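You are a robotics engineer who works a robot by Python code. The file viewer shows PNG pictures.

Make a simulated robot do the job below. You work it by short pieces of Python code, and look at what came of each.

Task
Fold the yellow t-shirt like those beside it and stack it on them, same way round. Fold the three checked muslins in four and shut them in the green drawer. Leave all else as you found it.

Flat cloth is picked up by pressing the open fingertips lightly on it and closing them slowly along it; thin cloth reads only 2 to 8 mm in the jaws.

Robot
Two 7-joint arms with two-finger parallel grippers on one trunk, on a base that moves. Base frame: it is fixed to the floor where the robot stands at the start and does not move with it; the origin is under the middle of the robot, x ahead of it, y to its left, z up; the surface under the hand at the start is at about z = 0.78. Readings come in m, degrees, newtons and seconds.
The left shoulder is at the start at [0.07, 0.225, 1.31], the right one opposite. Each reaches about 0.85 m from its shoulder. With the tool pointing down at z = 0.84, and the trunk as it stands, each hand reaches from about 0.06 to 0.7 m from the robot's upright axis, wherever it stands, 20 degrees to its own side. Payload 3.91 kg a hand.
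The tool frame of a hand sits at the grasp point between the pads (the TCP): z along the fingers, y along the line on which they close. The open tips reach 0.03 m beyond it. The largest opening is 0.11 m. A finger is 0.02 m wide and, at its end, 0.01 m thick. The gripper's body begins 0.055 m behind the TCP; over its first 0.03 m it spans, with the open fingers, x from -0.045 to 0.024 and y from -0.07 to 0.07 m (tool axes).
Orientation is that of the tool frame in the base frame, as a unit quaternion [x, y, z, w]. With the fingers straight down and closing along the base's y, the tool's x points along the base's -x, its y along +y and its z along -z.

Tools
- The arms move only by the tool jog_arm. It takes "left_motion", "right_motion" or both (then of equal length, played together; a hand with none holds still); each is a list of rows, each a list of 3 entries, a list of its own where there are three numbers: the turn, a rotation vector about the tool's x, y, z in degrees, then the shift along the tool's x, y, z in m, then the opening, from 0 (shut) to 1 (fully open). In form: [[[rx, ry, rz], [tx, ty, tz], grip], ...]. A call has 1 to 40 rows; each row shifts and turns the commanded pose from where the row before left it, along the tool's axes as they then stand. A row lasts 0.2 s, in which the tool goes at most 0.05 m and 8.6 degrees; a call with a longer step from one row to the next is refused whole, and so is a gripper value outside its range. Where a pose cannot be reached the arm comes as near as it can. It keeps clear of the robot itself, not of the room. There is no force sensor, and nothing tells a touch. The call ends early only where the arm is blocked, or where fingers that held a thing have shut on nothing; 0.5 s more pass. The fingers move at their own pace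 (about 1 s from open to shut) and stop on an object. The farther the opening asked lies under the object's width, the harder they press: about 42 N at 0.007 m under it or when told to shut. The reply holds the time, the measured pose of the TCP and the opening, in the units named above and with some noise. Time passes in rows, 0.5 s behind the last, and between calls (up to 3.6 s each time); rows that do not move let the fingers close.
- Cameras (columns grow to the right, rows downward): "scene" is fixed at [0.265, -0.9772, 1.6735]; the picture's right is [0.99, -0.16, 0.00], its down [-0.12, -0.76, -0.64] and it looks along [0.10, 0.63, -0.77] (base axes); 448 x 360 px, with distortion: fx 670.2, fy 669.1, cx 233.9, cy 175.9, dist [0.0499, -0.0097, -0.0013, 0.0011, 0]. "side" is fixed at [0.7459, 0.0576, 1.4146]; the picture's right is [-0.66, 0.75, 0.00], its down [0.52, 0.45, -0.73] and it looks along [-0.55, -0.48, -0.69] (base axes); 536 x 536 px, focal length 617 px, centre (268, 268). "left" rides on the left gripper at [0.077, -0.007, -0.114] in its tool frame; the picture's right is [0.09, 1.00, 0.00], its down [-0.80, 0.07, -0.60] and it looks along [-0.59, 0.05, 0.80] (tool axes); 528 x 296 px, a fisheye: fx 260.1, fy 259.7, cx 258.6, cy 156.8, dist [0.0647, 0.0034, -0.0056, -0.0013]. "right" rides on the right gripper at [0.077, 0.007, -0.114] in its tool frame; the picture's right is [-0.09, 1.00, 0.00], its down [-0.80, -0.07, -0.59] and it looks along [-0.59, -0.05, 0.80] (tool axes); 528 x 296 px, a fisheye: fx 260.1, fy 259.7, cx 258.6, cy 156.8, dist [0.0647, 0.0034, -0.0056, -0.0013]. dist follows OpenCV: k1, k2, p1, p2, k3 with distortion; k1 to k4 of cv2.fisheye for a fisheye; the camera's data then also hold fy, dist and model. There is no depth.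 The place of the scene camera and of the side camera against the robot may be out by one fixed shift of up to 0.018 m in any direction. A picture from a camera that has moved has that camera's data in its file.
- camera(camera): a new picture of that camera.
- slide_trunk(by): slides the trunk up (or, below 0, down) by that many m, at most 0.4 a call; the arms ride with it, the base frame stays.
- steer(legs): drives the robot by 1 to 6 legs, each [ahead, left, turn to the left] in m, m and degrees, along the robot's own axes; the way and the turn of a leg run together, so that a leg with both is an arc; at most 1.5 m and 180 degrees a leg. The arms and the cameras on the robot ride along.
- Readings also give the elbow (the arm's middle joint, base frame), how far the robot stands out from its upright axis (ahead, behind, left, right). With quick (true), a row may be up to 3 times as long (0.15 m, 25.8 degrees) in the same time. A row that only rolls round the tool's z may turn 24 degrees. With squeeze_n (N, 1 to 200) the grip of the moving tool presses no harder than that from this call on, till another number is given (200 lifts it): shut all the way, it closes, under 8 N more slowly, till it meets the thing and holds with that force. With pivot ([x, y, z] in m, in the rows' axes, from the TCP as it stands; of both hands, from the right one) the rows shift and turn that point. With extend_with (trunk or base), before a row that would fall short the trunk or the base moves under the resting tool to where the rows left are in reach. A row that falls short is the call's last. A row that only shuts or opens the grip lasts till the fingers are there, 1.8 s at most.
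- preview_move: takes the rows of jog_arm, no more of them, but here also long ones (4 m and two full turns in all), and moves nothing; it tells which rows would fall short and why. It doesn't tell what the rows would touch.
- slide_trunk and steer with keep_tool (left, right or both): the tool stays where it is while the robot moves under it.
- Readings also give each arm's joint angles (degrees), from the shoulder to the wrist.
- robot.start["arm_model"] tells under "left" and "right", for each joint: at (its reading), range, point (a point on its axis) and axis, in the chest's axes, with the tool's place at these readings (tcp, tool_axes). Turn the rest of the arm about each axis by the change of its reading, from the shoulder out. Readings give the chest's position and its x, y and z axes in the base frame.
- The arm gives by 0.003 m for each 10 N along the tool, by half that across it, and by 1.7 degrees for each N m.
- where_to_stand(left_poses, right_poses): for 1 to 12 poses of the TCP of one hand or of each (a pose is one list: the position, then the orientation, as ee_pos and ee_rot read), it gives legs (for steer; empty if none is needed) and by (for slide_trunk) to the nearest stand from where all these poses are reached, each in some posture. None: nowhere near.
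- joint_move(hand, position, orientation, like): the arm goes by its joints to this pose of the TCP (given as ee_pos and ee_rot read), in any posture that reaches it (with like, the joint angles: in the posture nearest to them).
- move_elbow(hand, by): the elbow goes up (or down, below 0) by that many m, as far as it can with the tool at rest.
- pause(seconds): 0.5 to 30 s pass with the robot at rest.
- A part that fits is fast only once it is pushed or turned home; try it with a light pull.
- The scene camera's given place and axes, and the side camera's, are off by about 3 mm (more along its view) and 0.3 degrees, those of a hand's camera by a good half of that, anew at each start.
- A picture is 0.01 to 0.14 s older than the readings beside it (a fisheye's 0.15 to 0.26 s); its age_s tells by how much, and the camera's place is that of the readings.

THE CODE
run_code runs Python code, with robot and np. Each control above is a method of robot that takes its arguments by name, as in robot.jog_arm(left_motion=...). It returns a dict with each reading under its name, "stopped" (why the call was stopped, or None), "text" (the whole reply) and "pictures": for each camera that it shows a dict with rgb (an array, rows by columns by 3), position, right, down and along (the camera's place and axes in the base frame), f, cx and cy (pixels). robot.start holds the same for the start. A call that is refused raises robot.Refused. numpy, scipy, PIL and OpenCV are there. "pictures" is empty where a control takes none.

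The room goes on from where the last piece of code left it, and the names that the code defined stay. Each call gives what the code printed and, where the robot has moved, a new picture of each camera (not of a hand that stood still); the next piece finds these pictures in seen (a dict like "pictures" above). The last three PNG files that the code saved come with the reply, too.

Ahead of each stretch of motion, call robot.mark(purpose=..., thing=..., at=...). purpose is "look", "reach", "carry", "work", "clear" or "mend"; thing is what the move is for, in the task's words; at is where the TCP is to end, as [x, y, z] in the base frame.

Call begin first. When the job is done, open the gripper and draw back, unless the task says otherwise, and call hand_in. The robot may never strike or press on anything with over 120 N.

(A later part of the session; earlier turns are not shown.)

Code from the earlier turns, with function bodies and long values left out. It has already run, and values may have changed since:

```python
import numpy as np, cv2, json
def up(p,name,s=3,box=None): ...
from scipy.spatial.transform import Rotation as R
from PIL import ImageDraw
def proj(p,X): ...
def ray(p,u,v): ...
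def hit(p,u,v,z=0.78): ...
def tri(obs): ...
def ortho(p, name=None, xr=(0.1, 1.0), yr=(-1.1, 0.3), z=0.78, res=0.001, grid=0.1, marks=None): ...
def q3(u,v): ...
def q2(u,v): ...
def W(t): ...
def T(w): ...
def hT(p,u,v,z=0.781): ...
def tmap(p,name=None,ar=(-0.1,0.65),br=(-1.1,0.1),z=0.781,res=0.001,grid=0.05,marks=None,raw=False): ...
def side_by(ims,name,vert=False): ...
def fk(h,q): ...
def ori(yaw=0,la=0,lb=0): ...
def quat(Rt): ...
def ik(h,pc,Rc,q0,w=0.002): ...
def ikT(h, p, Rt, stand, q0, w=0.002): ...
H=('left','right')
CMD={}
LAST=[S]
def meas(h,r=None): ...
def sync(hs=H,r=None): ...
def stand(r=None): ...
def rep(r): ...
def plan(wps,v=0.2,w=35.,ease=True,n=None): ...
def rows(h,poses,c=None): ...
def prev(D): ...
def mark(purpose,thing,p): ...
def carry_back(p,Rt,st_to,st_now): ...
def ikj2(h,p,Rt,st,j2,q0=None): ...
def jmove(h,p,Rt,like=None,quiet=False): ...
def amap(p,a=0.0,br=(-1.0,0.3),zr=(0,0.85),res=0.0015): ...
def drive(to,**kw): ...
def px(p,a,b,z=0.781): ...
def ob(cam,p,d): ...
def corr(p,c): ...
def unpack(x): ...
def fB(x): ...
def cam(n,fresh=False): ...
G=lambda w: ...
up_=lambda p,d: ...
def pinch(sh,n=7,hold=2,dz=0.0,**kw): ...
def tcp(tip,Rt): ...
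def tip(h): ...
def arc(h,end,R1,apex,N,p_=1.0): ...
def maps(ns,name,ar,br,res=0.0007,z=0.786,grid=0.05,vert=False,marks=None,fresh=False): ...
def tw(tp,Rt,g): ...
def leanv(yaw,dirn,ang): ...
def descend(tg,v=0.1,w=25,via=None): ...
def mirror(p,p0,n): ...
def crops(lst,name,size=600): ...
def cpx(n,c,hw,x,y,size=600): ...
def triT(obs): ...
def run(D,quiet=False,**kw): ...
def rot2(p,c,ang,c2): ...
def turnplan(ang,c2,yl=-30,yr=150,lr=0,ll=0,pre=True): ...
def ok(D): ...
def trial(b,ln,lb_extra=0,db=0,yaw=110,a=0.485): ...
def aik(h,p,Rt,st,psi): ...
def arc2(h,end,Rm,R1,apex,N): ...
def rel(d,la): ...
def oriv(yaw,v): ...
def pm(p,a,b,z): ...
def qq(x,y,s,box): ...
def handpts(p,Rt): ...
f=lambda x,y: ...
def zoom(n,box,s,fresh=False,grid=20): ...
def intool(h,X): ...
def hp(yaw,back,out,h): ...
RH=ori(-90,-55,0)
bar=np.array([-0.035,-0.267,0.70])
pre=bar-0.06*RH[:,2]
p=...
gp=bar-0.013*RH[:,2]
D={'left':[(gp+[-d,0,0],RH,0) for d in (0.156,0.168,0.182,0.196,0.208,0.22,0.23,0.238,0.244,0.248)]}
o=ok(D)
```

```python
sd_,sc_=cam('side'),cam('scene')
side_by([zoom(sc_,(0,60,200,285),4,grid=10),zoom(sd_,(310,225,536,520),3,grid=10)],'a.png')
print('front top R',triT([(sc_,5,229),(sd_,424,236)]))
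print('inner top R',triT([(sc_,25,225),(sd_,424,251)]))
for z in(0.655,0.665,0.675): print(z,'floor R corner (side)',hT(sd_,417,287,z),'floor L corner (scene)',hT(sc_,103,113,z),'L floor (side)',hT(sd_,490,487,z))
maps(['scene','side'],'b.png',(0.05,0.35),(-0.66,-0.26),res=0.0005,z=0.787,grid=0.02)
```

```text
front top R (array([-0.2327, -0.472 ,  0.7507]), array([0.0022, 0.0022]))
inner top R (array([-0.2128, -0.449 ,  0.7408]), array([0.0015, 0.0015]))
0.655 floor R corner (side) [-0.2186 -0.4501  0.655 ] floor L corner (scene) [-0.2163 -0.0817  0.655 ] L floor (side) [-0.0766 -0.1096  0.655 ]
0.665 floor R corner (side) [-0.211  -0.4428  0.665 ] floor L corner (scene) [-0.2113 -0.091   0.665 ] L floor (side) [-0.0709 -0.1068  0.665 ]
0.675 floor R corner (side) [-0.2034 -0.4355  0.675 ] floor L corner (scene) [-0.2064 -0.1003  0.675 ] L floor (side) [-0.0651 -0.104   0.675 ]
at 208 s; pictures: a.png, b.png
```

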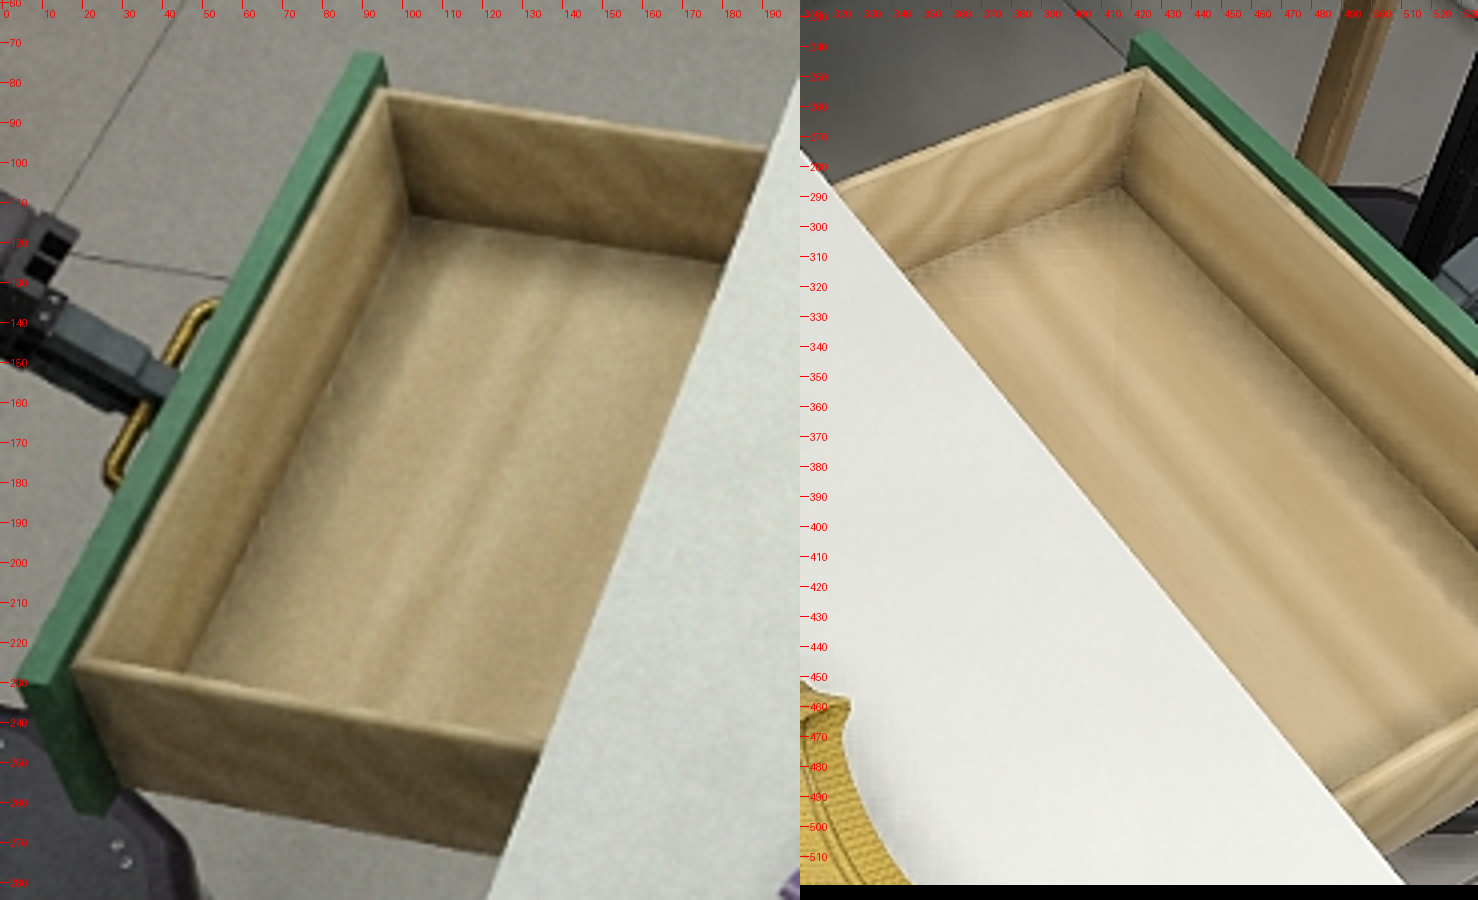

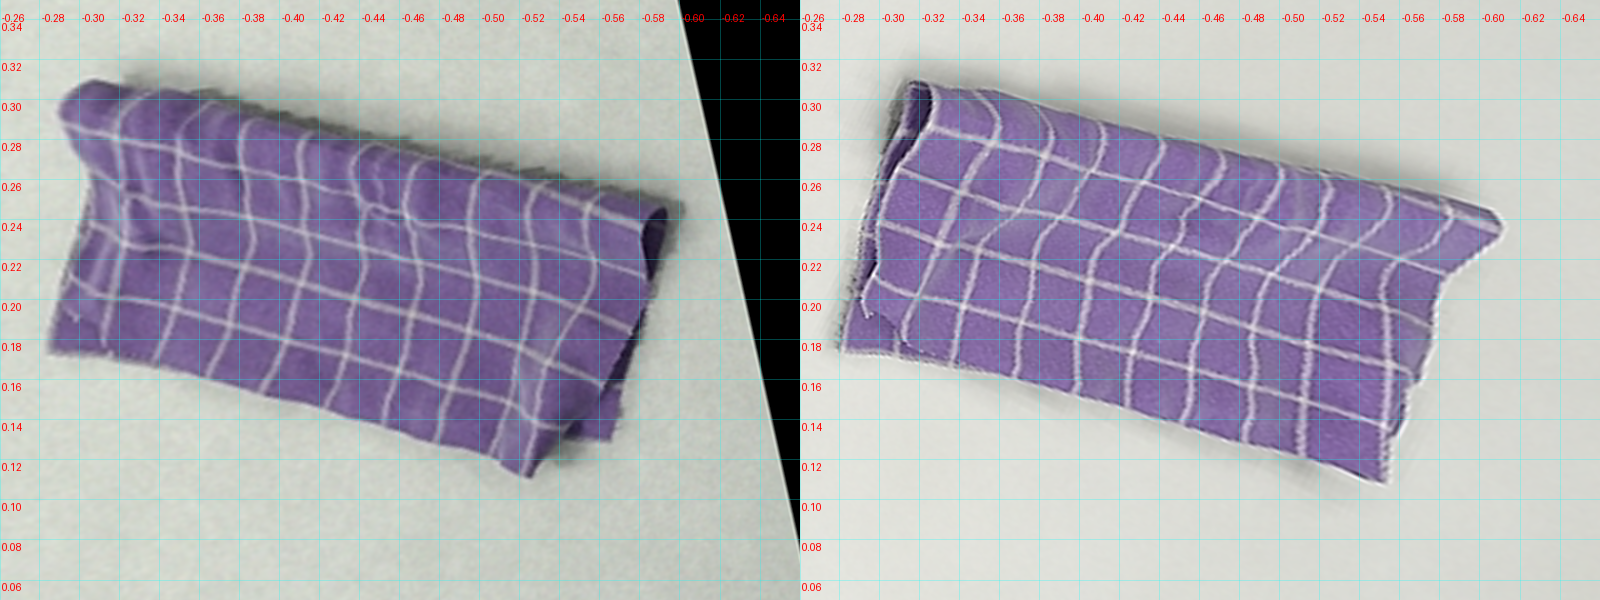

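```python
p,Rt,_=CMD['left']; p=p+[0.005,0,0]
mark('clear','green drawer',p-0.04*Rt[:,2])
run({'left':[(p,Rt,0),(p,Rt,G(0.022)),(p,Rt,G(0.028)),(p-0.012*Rt[:,2],Rt,G(0.03)),(p-0.03*Rt[:,2]+[0,0,0.003],Rt,G(0.03))]},quiet=True)
sync(['right'])
n2=np.array([0.975,-0.22,0]); e2=np.array([0.22,0.975,0])
gN=np.array([0.165,-0.428,0.7855]); gF=np.array([0.258,-0.449,0.7812])
RN=oriv(-12.7,-24*n2); RF=oriv(167.3,0*n2)
ST=[-0.29,-0.46,0]
pl,Rl=carry_back(up_(gN,0.06),RN,ST,stand()); pr,Rr=carry_back(up_(gF,0.06),RF,ST,stand())
D=plan({'left':[tw([-0.31,-0.28,0.80],ori(-80,-45,0),G(0.04)),tw([-0.24,-0.33,0.855],ori(-50,-30,0),G(0.04)),tw(pl,Rl,G(0.04))],
        'right':[tw([-0.19,-0.53,0.87],ori(-125,-20,-12),G(0.04)),tw([-0.08,-0.49,0.87],ori(-160,-10,-5),G(0.04)),tw(pr,Rr,G(0.04))]},v=0.2,w=40)
o=ok(D); print(o)
if o[0]:
    mark('reach','purple checked muslin',tcp(gN,RN)); r=run(D)
```

```text
(True, 'every row is in reach')
left T [-0.1127 -0.4028  0.872 ] err mm [ 1.6 -0.3 -0.9] rot 0.3 w 0.0396 q [-4, -1, -37, 104, 48, -72, -25] elb [-0.49 -0.23  1.01]
right T [-0.0099 -0.4247  0.8718] err mm [-0.7  0.8  0.6] rot 0.3 w 0.0403 q [70, -3, -88, 41, -76, -16, -35] elb [-0.2  -0.63  1.21]
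t 214.2 stand [np.float64(-0.5572), np.float64(-0.4403), np.float64(0.4), 1.3085]
at 214 s; pictures: scene, right, left, side
```

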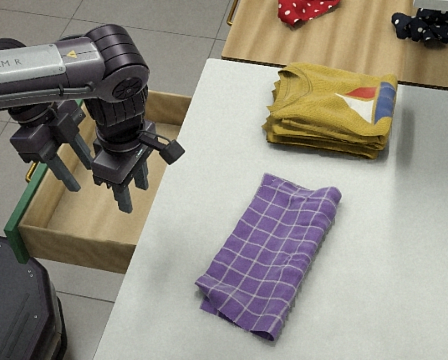

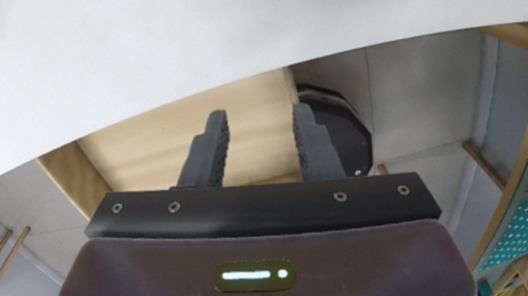

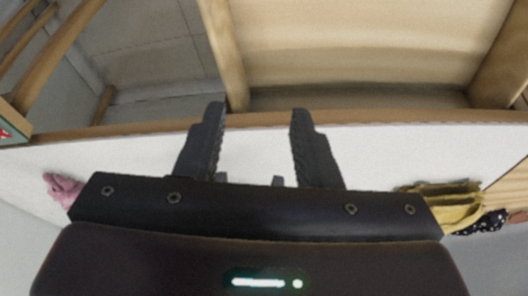

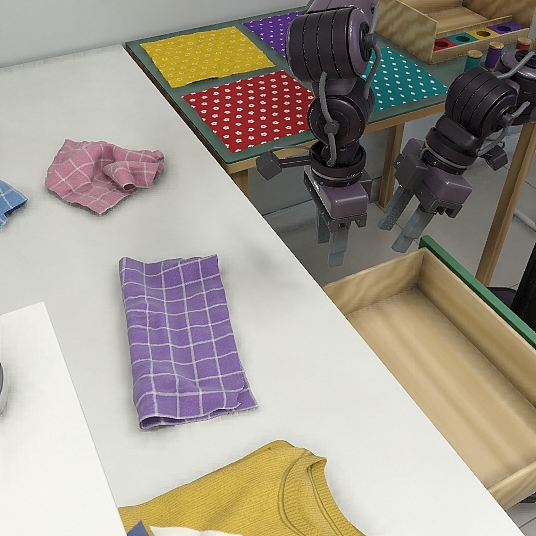

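```python
def drive(to,**kw):
    s=stand(); th=np.radians(to[2]-s[2]); hd=np.radians(s[2])
    d=np.array([[np.cos(hd),np.sin(hd)],[-np.sin(hd),np.cos(hd)]])@np.array([to[0]-s[0],to[1]-s[1]])
    V=np.eye(2) if abs(th)<1e-4 else np.array([[np.sin(th),-(1-np.cos(th))],[1-np.cos(th),np.sin(th)]])/th
    v=np.linalg.solve(V,d)
    r=robot.steer(legs=[[float(v[0]),float(v[1]),float(np.degrees(th))]],**kw); LAST[0]=r
    s2=stand()
    for h in H:   # the commanded poses ride along with the base
        p,Rt=carry_back(CMD[h][0],CMD[h][1],s,s2); CMD[h]=(p,Rt,CMD[h][2])
    rep(r); return r
mark('reach','purple checked muslin',tcp(up_(gN,0.06),RN))
r=drive(ST)
maps(['left','right'],'a.png',(0.08,0.34),(-0.62,-0.26),res=0.0005,z=0.784,grid=0.02,fresh=True,marks=[gN,gF])
```

```text
left T [ 0.1537 -0.4258  0.872 ] err mm [-1.1  3.9 -0.9] rot 0.2 w 0.0396 q [-4, -1, -37, 104, 48, -73, -25] elb [-0.22 -0.25  1.01]
right T [ 0.2561 -0.449   0.8715] err mm [-3.6  4.7  0.3] rot 0.6 w 0.0403 q [70, -3, -88, 42, -76, -16, -35] elb [ 0.06 -0.65  1.21]
t 217.1 stand [np.float64(-0.2884), np.float64(-0.4628), np.float64(-0.2), 1.3085]
at 217 s; pictures: scene, right, left, side, a.png
```

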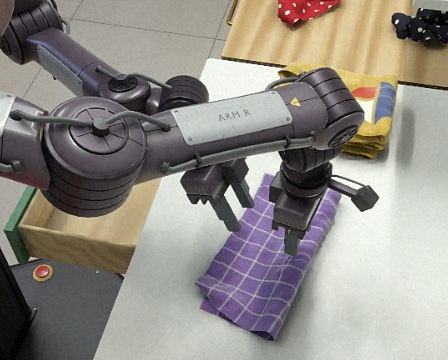

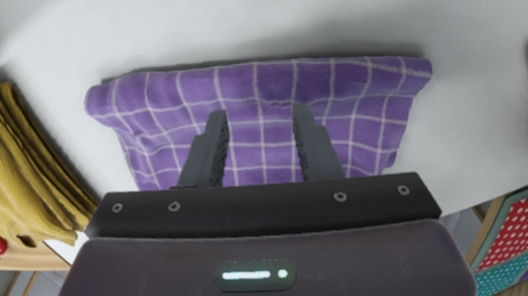

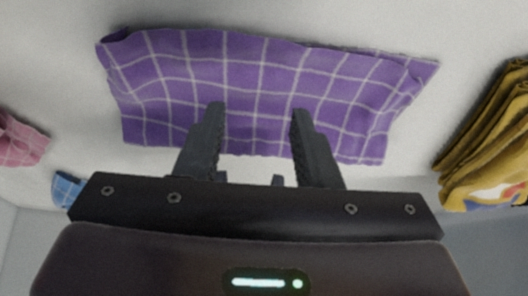

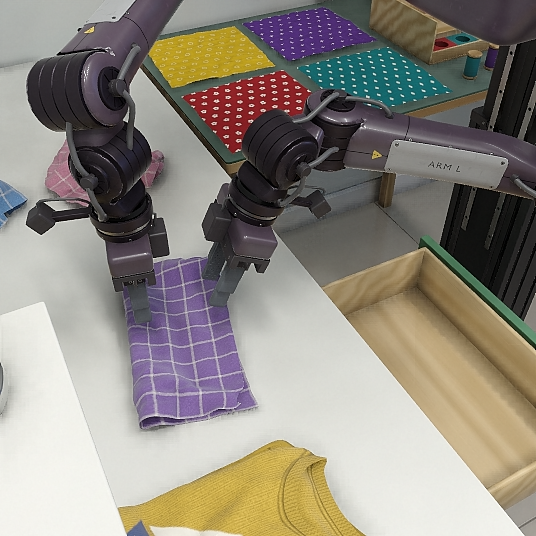

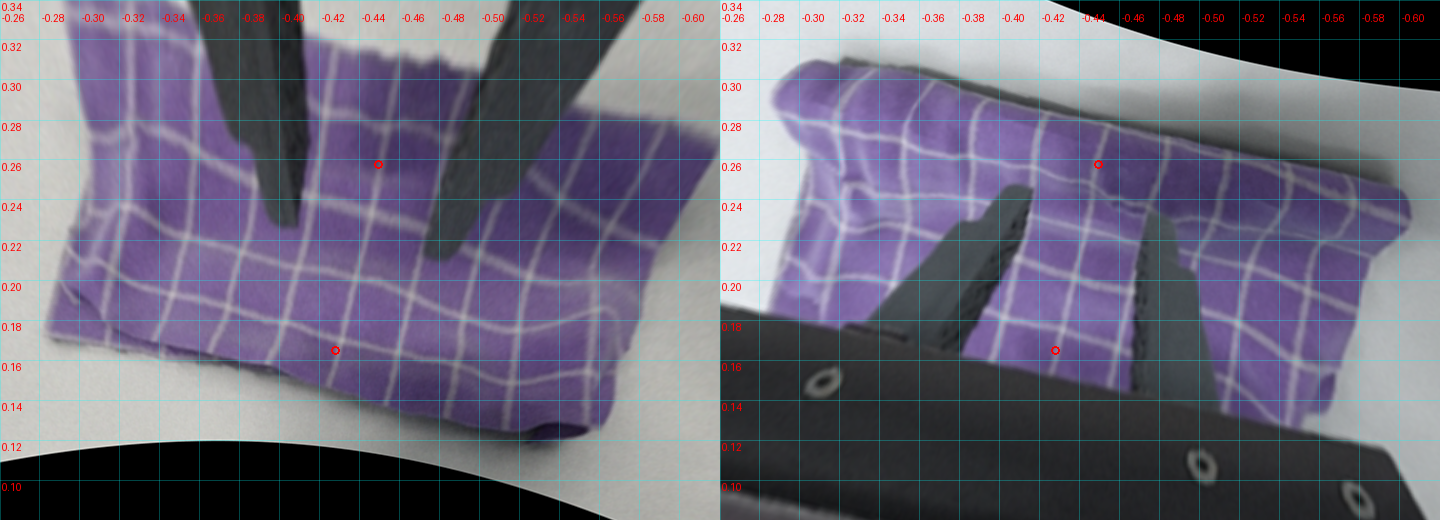

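```python
def sync(hs=H,r=None,k=4):
    rs=[robot.camera(camera='side') for _ in range(k)] if r is None else [r]
    if 'left_ee_pos' not in rs[0]: rs=[LAST[0]]
    for h in hs:
        ms=[meas(h,x) for x in rs]; CMD[h]=(np.mean([m[0] for m in ms],0),R.from_matrix([m[1] for m in ms]).mean().as_matrix(),CMD[h][2])
sync(); print([CMD[h][0].round(4) for h in H])
gN=np.array([0.170,-0.429,0.7843]); gF=np.array([0.260,-0.4495,0.7808])
D=descend({'left':(gN,RN,G(0.042)),'right':(gF,RF,G(0.042))},v=0.07)
o=ok(D); print(o)
if o[0]:
    mark('reach','purple checked muslin',tcp(gN,RN)); r=run(D)
```

```text
[array([ 0.1537, -0.4258,  0.872 ]), array([ 0.2561, -0.449 ,  0.8715])]
(True, 'every row is in reach')
left T [ 0.1578 -0.4271  0.8132] err mm [-0.3 -0.8  1.5] rot 0.2 w 0.0416 q [-9, -8, -28, 94, 35, -62, -23] elb [-0.25 -0.29  1.01]
right T [ 0.2612 -0.449   0.812 ] err mm [1.2 0.5 1.2] rot 0.2 w 0.0403 q [65, -14, -93, 19, -68, -11, -46] elb [ 0.04 -0.6   1.19]
t 219.5 stand [np.float64(-0.2883), np.float64(-0.4629), np.float64(-0.2), 1.3086]
at 220 s; pictures: scene, right, left, side
```

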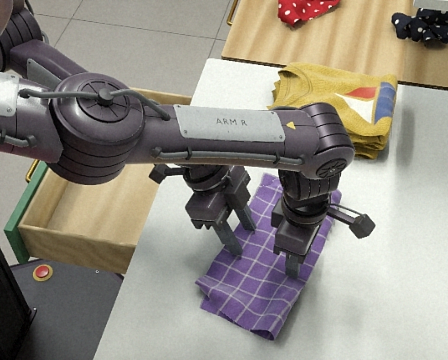

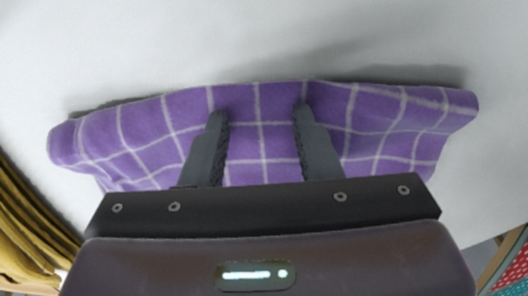

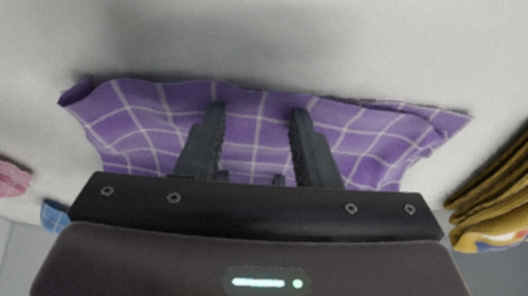

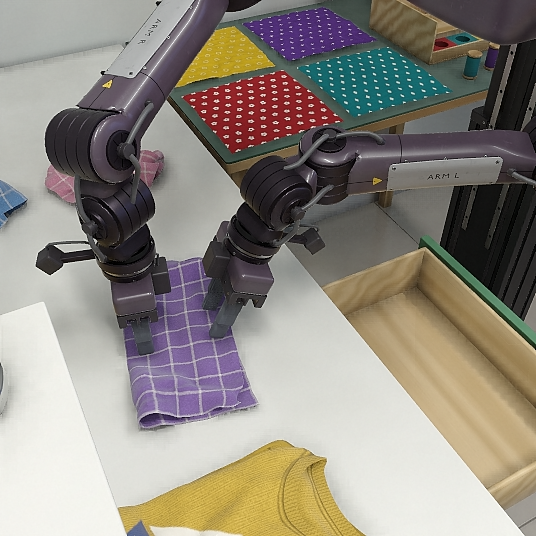

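```python
mark('work','purple checked muslin',tcp(gN,RN))
r=pinch({'left':(0,0),'right':(0,0)},n=8)
side_by([zoom('left',(190,60,330,190),6,True),zoom('right',(190,60,330,190),6,True)],'a.png')
```

```text
left T [ 0.1578 -0.4274  0.8133] err mm [-0.3 -1.1  1.6] rot 0.3 w 0.0028 q [-9, -8, -28, 94, 35, -61, -23] elb [-0.25 -0.29  1.01]
right T [ 0.261  -0.4488  0.812 ] err mm [1.  0.7 1.2] rot 0.5 w 0.0017 q [65, -14, -93, 19, -68, -10, -46] elb [ 0.04 -0.6   1.19]
t 224.5 stand [np.float64(-0.2883), np.float64(-0.4629), np.float64(-0.2), 1.3085]
at 225 s; pictures: scene, right, left, side, a.png
```

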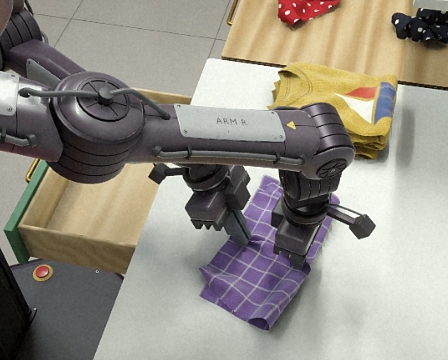

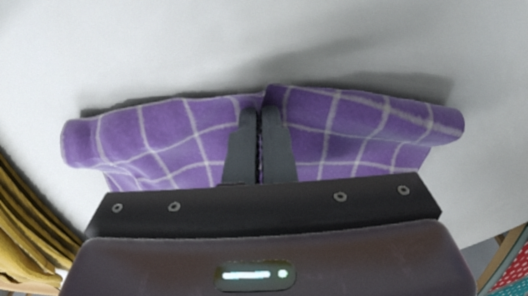

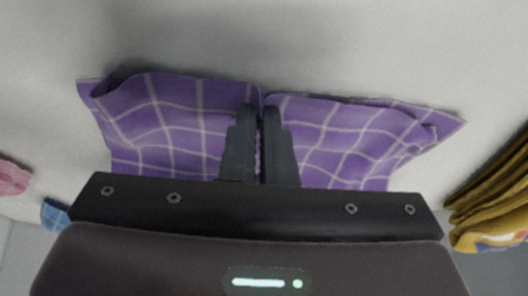

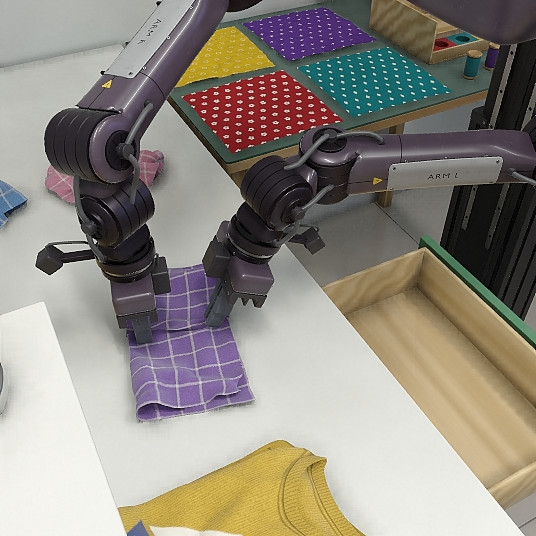

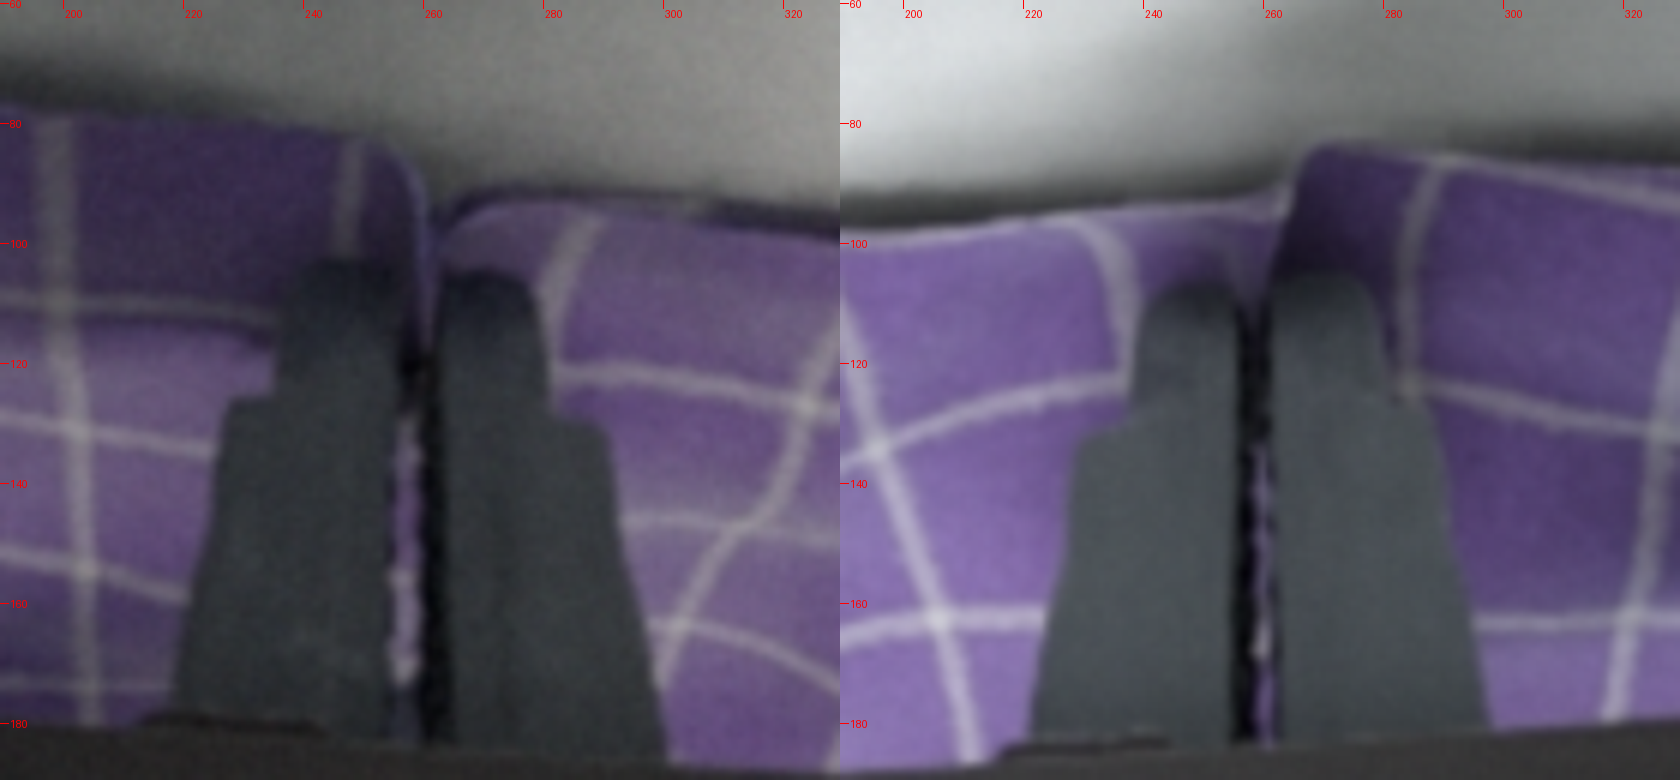

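```python
tl,tr=tip('left'),tip('right')
mark('carry','purple checked muslin',tcp(up_(tl,0.16),RN))
D=plan({'left':[tw(up_(tl,0.06)-0.001*n2,RN,0),tw(up_(tl,0.16)-0.022*n2,oriv(-12.7,-22*n2),0)],'right':[tw(up_(tr,0.06),RF,0),tw(up_(tr,0.163)-0.02*n2,oriv(167.3,3*n2),0)]},v=0.08)
o=ok(D); print(o)
if o[0]: r=run(D)
```

```text
(True, 'every row is in reach')
left T [ 0.1378 -0.4212  0.9728] err mm [0.2 0.5 0.7] rot 0.2 w 0.0028 q [5, 13, -42, 120, 18, -97, 14] elb [-0.18 -0.18  1.01]
right T [ 0.242 -0.445  0.974] err mm [-0.   0.5  0.2] rot 0.4 w 0.0017 q [88, 1, -101, 59, -81, 6, -19] elb [ 0.08 -0.67  1.29]
t 227.9 stand [np.float64(-0.2883), np.float64(-0.4629), np.float64(-0.2), 1.3057]
at 228 s; pictures: scene, right, left, side
```

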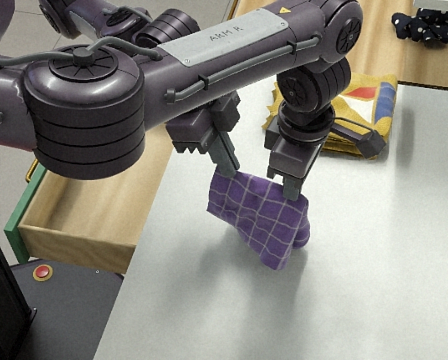

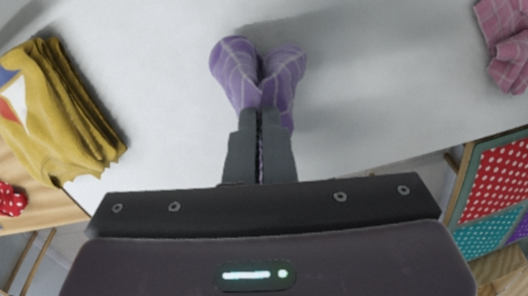

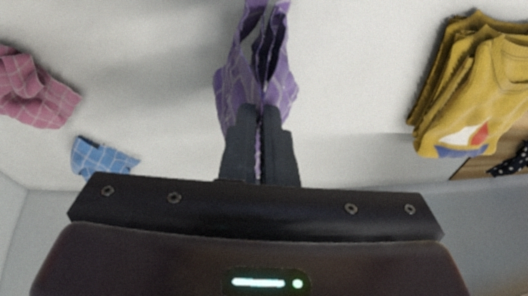

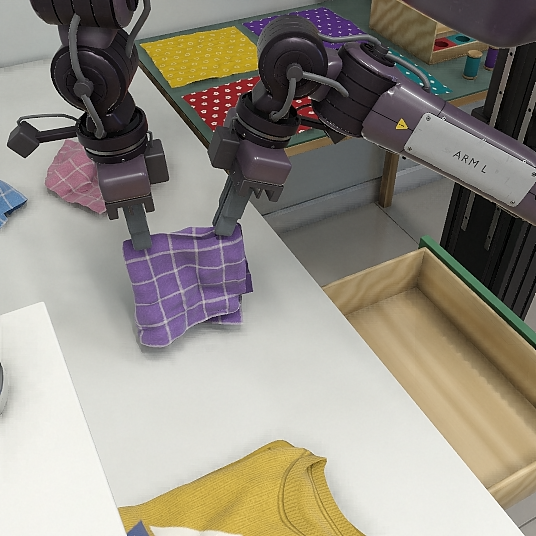

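```python
side_by([zoom('side',(110,215,270,360),5,True),zoom('scene',(195,160,325,280),6,True)],'a.png')
tl,tr=tip('left'),tip('right'); c=(tl+tr)/2; hs=np.linalg.norm((tl-tr)[:2])/2; print(c,hs)
def pair(c,ang,hs,ll,lr,la=0,dz=0.0):
    """ang: heading of the line from the right tip to the left tip, 90 = along +b; ll, lr: outward leans; la: lean along the closing axis"""
    u=np.array([np.cos(np.radians(ang)),np.sin(np.radians(ang)),0]); f=np.array([u[1],-u[0],0]); c=np.array(c,float)
    RL=oriv(ang-180,ll*u+la*f); RR=oriv(ang,-lr*u+la*f)
    return tw(c+hs*u+[0,0,dz],RL,0),tw(c-hs*u-[0,0,dz],RR,0)
def pplan(lst,v=0.12,w=30):
    return plan({'left':[x[0] for x in lst],'right':[x[1] for x in lst]},v=v,w=w)
lst=[pair(c+[-0.01,0.005,0],148,hs,20,5,-4),pair(c+[-0.03,0.015,0],128,hs,18,7,-8),pair(c+[-0.05,0.025,0],108,hs,16,8,-12),pair(c+[-0.06,0.03,0],90,hs,15,9,-15)]
D=pplan(lst); print(ok(D))
```

```text
[ 0.194525 -0.43463   0.94405 ] 0.047152110504196966
(False, "left hand would fall short: row 5, 6, 7, 8, 9, 10, 11, 12, 13, 14, 15 (row 5: the arm would meet the robot's body; short by 0.006 m and 5.0 degrees; another posture of the arm reaches the last pose; with extend_with the robot look")
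at 229 s; pictures: scene, side, a.png
```

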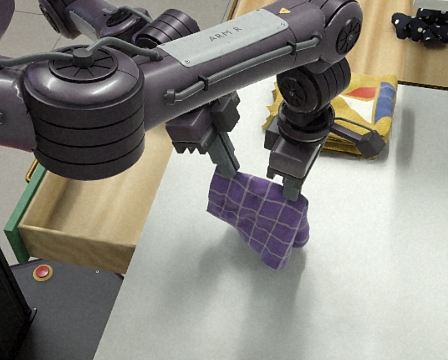

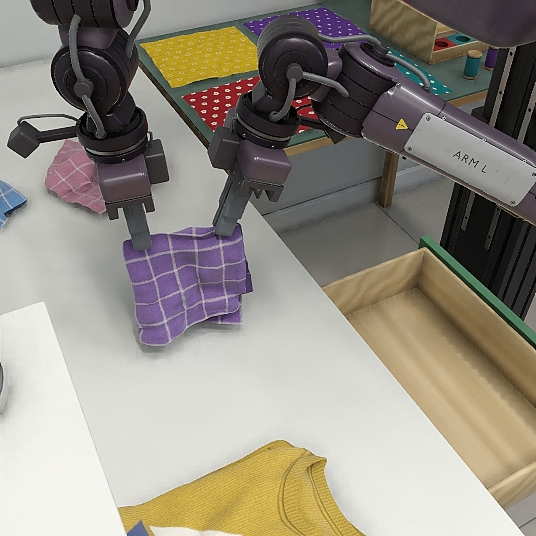

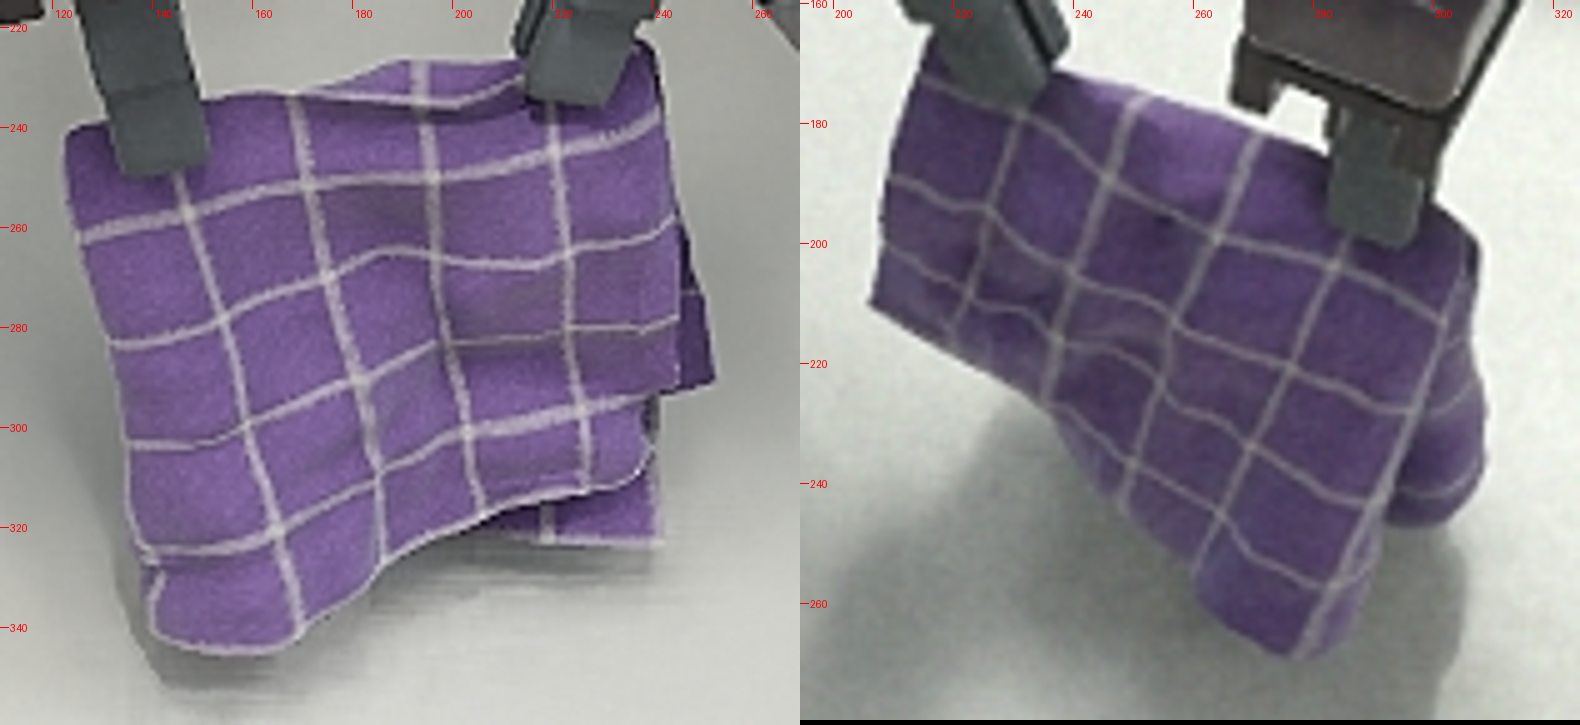

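```python
print(CMD, stand())
side_by([zoom('scene',(0,0,448,360),2,True,40),zoom('side',(0,0,536,536),1,True,40)],'a.png')
side_by([zoom('left',(0,0,528,296),1,True,40),zoom('right',(0,0,528,296),1,True,40)],'b.png')
```

```text
{'left': (array([ 0.13759249, -0.42168754,  0.97211762]), array([[-0.90457257,  0.2198652 ,  0.36525027],
       [ 0.20383427,  0.97553026, -0.08241544],
       [-0.37443297, -0.00010023, -0.92725398]]), np.float64(0.0)), 'right': (array([ 0.24203083, -0.44544542,  0.97375893]), array([[ 0.97419899, -0.21984656, -0.05102758],
       [-0.21954485, -0.97553446,  0.01151392],
       [-0.05231046, -0.000014  , -0.99863087]]), np.float64(0.0))} [np.float64(-0.2883), np.float64(-0.4629), np.float64(-0.2), 1.3057]
at 229 s; pictures: a.png, b.png
```

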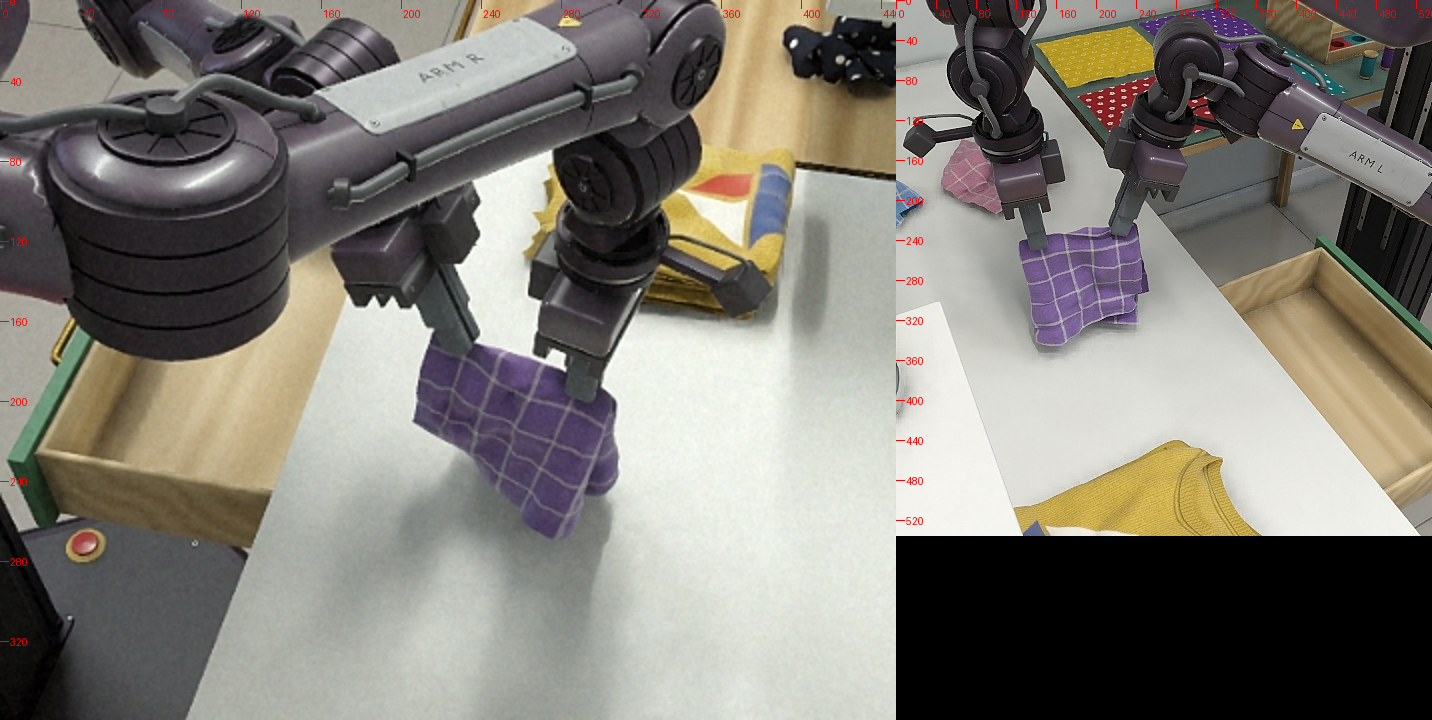

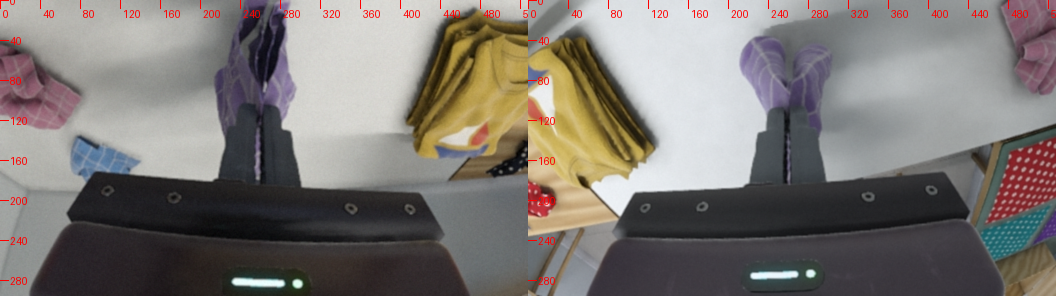

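```python
hs=0.047
def laypath(btail,sg,ac=-0.097,zf=0.664,ll=18,lr=4,L=0.128):
    # hands' line along a (left = near hand); tail lands at btail, the tips move along sg*b
    pts=[(0.0,L+0.012),(0.012,L-0.012),(0.04,0.092),(0.075,0.06),(0.105,0.032),(0.122,0.017)]
    return [pair([ac,btail+sg*d,zf+z],180,hs,ll,lr) for d,z in pts]
for bt,sg in((-0.425,1),(-0.335,1),(-0.11,-1)):
    lst=[pair([0.05,(-0.4346+bt)/2,0.944],174,hs,20,3),pair([-0.08,bt,0.92],180,hs,18,4)]+laypath(bt,sg)
    D=pplan(lst); print(bt,len(D['left']),ok(D))
    for h in H:
        q=np.array(LAST[0][h+'_joints']) if h+'_joints' in LAST[0] else None
print([k for k in LAST[0].keys()])
```

```text
-0.425 28 (False, "left hand would fall short: row 7, 8, 9, 10, 11, 12 (row 7: the arm would meet the robot's body; short by 0.005 m and 0.0 degrees; another posture of the arm reaches the last pose; with extend_with the robot looks for a place from")
-0.335 29 (False, "left hand would fall short: row 9, 10, 11, 12, 13, 14, 16, 17 (row 9: the arm would meet the robot's body; short by 0.007 m and 0.0 degrees; another posture of the arm reaches the last pose; with extend_with the robot looks for a ")
-0.11 35 (False, "left hand would fall short: row 9, 10, 11, 12, 13, 14, 15, 16, 17, 18, 19, 20, 21, 22, 23, 24, 25, 26, 27, 28, 29, 30, 31, 32, 33, 34, 35 (row 9: the arm would meet the robot's body; short by 0.009 m and 0.0 degrees; another postu")
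['stopped', 'text', 'clock', 'left_ee_pos', 'left_ee_rot', 'left_gripper_width', 'left_joint angles', 'left_elbow', 'right_ee_pos', 'right_ee_rot', 'right_gripper_width', 'right_joint angles', 'right_elbow', "left joints allow a turn about the tool's z of", "right joints allow a turn about the tool's z of", 'trunk travel left (down, up)', 'robot x, y, heading', 'stands out', 'chest position', 'chest axes', 'pictures']
at 229 s; pictures: scene, side
```

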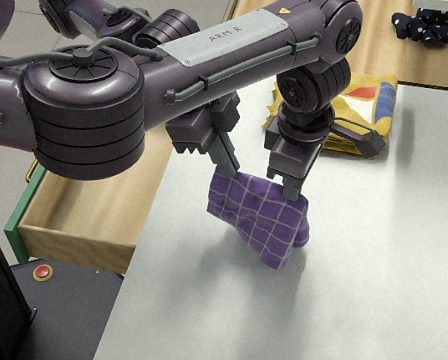

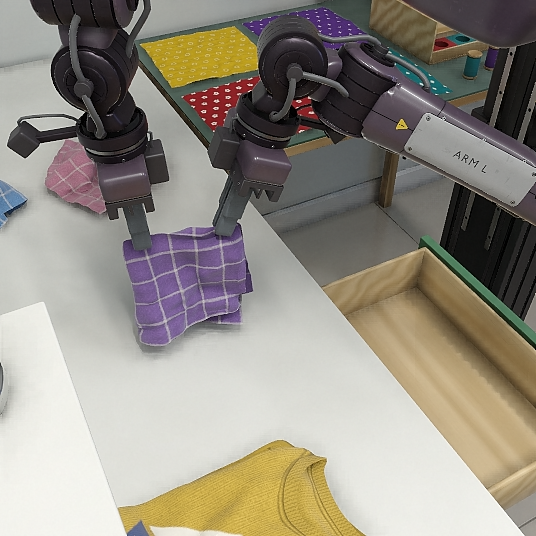

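```python
def cb(x,st):
    p,Rt=carry_back(x[0],x[1],st,stand()); return (p,Rt,x[2])
def okat(st,lst,**kw):
    return ok(pplan([(cb(l,st),cb(r,st)) for l,r in lst],**kw))
for bt,sg in((-0.425,1),(-0.11,-1)):
  for sa in(-0.45,-0.50,-0.55):
    for db in(0.0,0.06,-0.06):
        st=[sa,bt+sg*0.06+db,0]
        if st[1]<-0.48: continue
        lst=[pair([-0.09,bt,0.90],178,hs,20,4)]+laypath(bt,sg)
        r=okat(st,lst); print(bt,np.round(st,3),r[0],'' if r[0] else r[1][:150])
```

```text
-0.425 [-0.45  -0.365  0.   ] True 
-0.425 [-0.45  -0.305  0.   ] True 
-0.425 [-0.45  -0.425  0.   ] False right hand would fall short: row 18, 19, 20 (row 18: the arm would meet the robot's body; short by 0.008 m and 0.0 degrees; the last pose is in reach 
-0.425 [-0.5   -0.365  0.   ] False right hand would fall short: row 19 (row 19: the arm would meet the robot's body; short by 0.01 m and 0.0 degrees; the last pose is in reach with the 
-0.425 [-0.5   -0.305  0.   ] True 
-0.425 [-0.5   -0.425  0.   ] False right hand would fall short: row 15, 16, 17, 18 (row 15: the arm would meet the robot's body; short by 0.014 m and 0.0 degrees; the last pose is in re
-0.425 [-0.55  -0.365  0.   ] False right hand would fall short: row 16, 17, 18, 19 (row 16: the arm would meet the robot's body; short by 0.008 m and 0.0 degrees; the last pose is in re
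-0.425 [-0.55  -0.305  0.   ] False right hand would fall short: row 21 (row 21: the arm would meet the robot's body; short by 0.009 m and 0.0 degrees; the last pose is in reach with the
-0.425 [-0.55  -0.425  0.   ] False right hand would fall short: row 12, 13, 14, 15, 16, 17 (row 12: the arm would meet the robot's body; short by 0.011 m and 0.0 degrees; the last pose 
-0.11 [-0.45 -0.17  0.  ] True 
-0.11 [-0.45 -0.11  0.  ] True 
-0.11 [-0.45 -0.23  0.  ] True 
-0.11 [-0.5  -0.17  0.  ] True 
-0.11 [-0.5  -0.11  0.  ] True 
-0.11 [-0.5  -0.23  0.  ] False right hand would fall short: row 12 (row 12: the arm would meet the robot's body; short by 0.022 m and 0.0 degrees; another posture of the arm reaches
-0.11 [-0.55 -0.17  0.  ] True 
-0.11 [-0.55 -0.11  0.  ] True 
-0.11 [-0.55 -0.23  0.  ] False right hand would fall short: row 6, 7, 8, 9, 10 (row 6: the arm would meet the robot's body; short by 0.013 m and 2.0 degrees; another posture of the
at 229 s; pictures: scene, side
```

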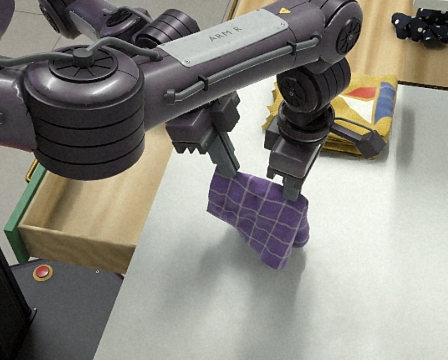

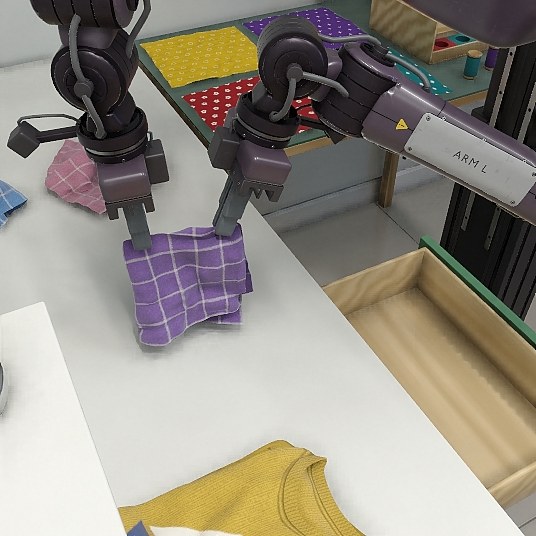

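```python
bt,sg=-0.112,-1
st=[-0.52,-0.145,0]
lst=[pair([-0.097,bt,0.84],180,hs,18,4)]
r=okat(st,lst+laypath(bt,sg)); print(r)
if r[0]:
    mark('carry','purple muslin',[-0.097,bt-0.12,0.71])
    drive(st); sync()
    print(stand(),tip('left'),tip('right'))
    D=pplan([pair([-0.085,bt,0.90],176,hs,19,4)]+lst,v=0.14); r=ok(D); print(r)
    if r[0]: run(D)
    side_by([zoom('scene',(0,0,448,360),2,True,40),zoom('side',(0,0,536,536),1,True,40)],'a.png')
```

```text
(True, 'every row is in reach')
left T [-0.0911 -0.1016  0.9726] err mm [3.7 1.7 0.5] rot 0.2 w 0.0028 q [5, 13, -42, 120, 18, -96, 14] elb [-0.41  0.14  1.01]
right T [ 0.0133 -0.125   0.9741] err mm [3.7 2.1 0.3] rot 0.3 w 0.0017 q [88, 1, -100, 59, -81, 6, -19] elb [-0.15 -0.35  1.29]
t 232.2 stand [np.float64(-0.5208), np.float64(-0.1437), np.float64(-0.3), 1.3059]
[np.float64(-0.5208), np.float64(-0.1437), np.float64(-0.3), 1.3059] [-0.08012368 -0.10396924  0.94479111] [ 0.01167247 -0.12486465  0.9441421 ]
(True, 'every row is in reach')
left T [-0.1531 -0.1125  0.868 ] err mm [ 0.2 -0.5 -0.5] rot 0.3 w 0.0028 q [3, 21, -57, 113, 24, -87, 36] elb [-0.42  0.18  1.02]
right T [-0.0477 -0.1128  0.8693] err mm [ 0.2 -0.8 -0.6] rot 0.3 w 0.0017 q [83, -2, -116, 67, -64, 7, -19] elb [-0.15 -0.34  1.26]
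t 234.8 stand [np.float64(-0.5209), np.float64(-0.1436), np.float64(-0.3), 1.3058]
at 235 s; pictures: scene, right, left, side, a.png
```

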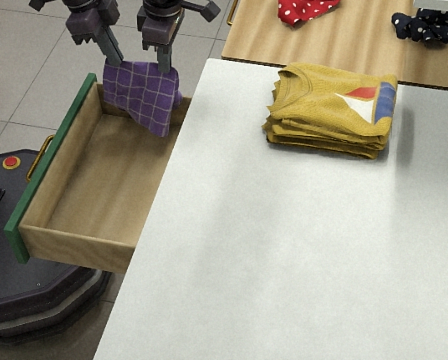

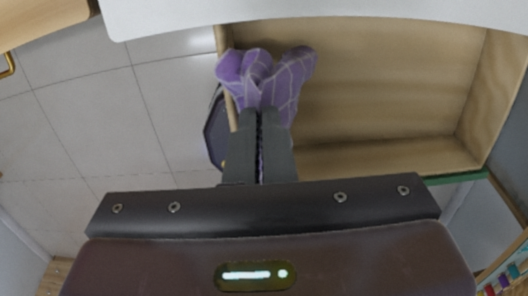

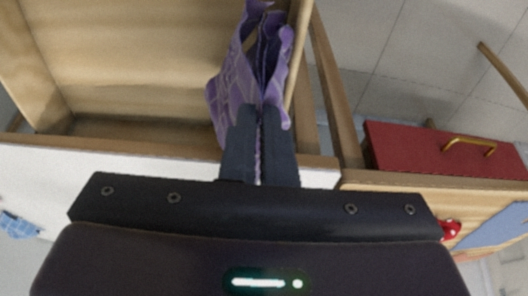

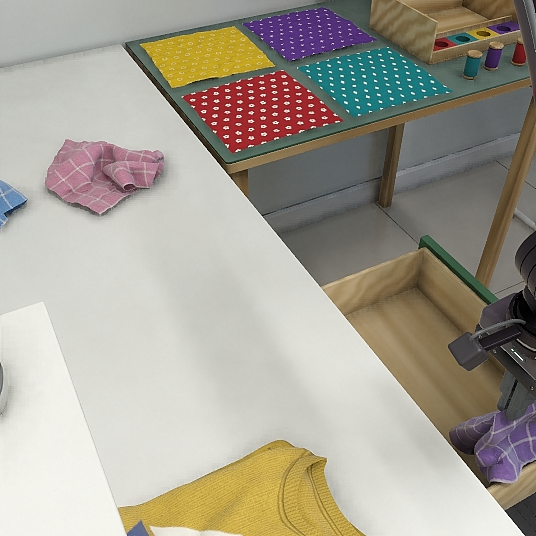

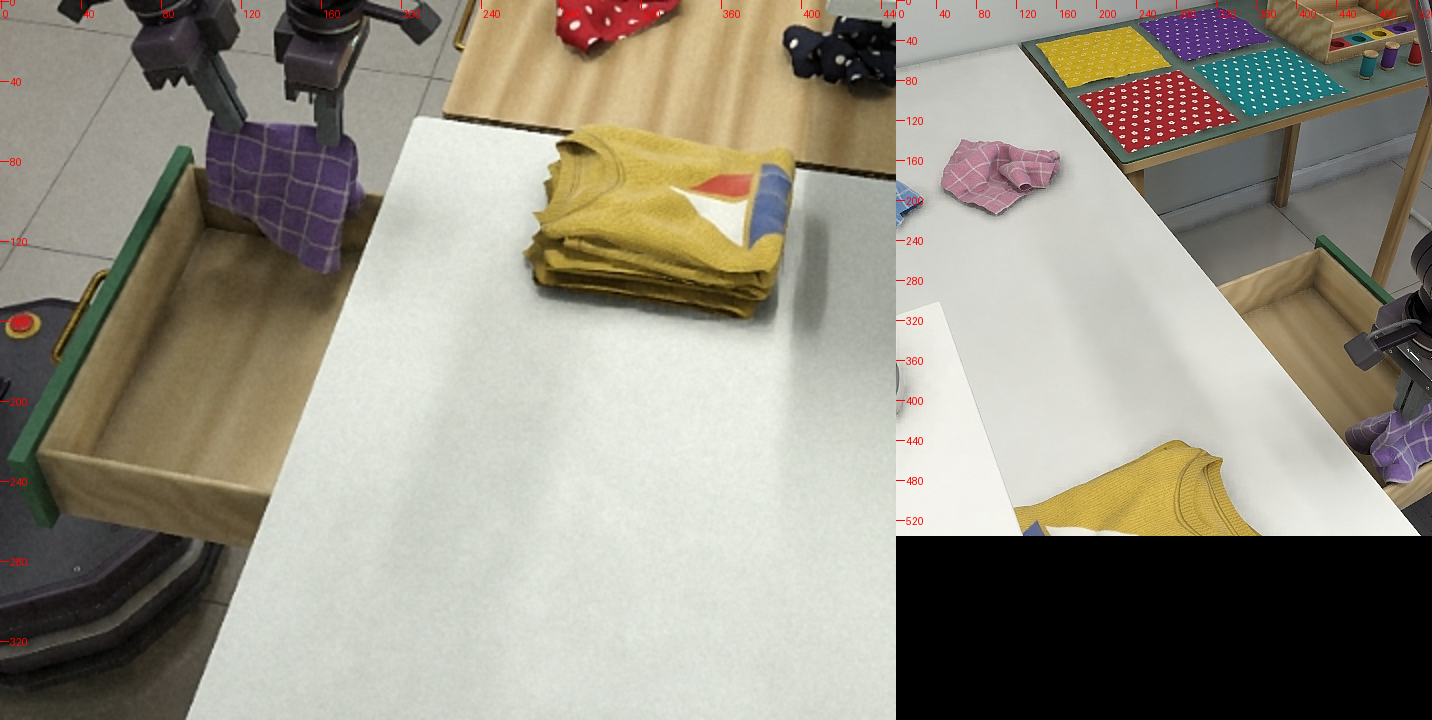

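```python
side_by([zoom('right',(160,0,400,200),3,True,20),zoom('left',(160,0,400,200),3,True,20)],'a.png')
side_by([zoom('scene',(80,30,230,170),5,True,20),zoom('side',(416,380,536,520),5,True,20)],'b.png')
```

```text
at 236 s; pictures: a.png, b.png
```

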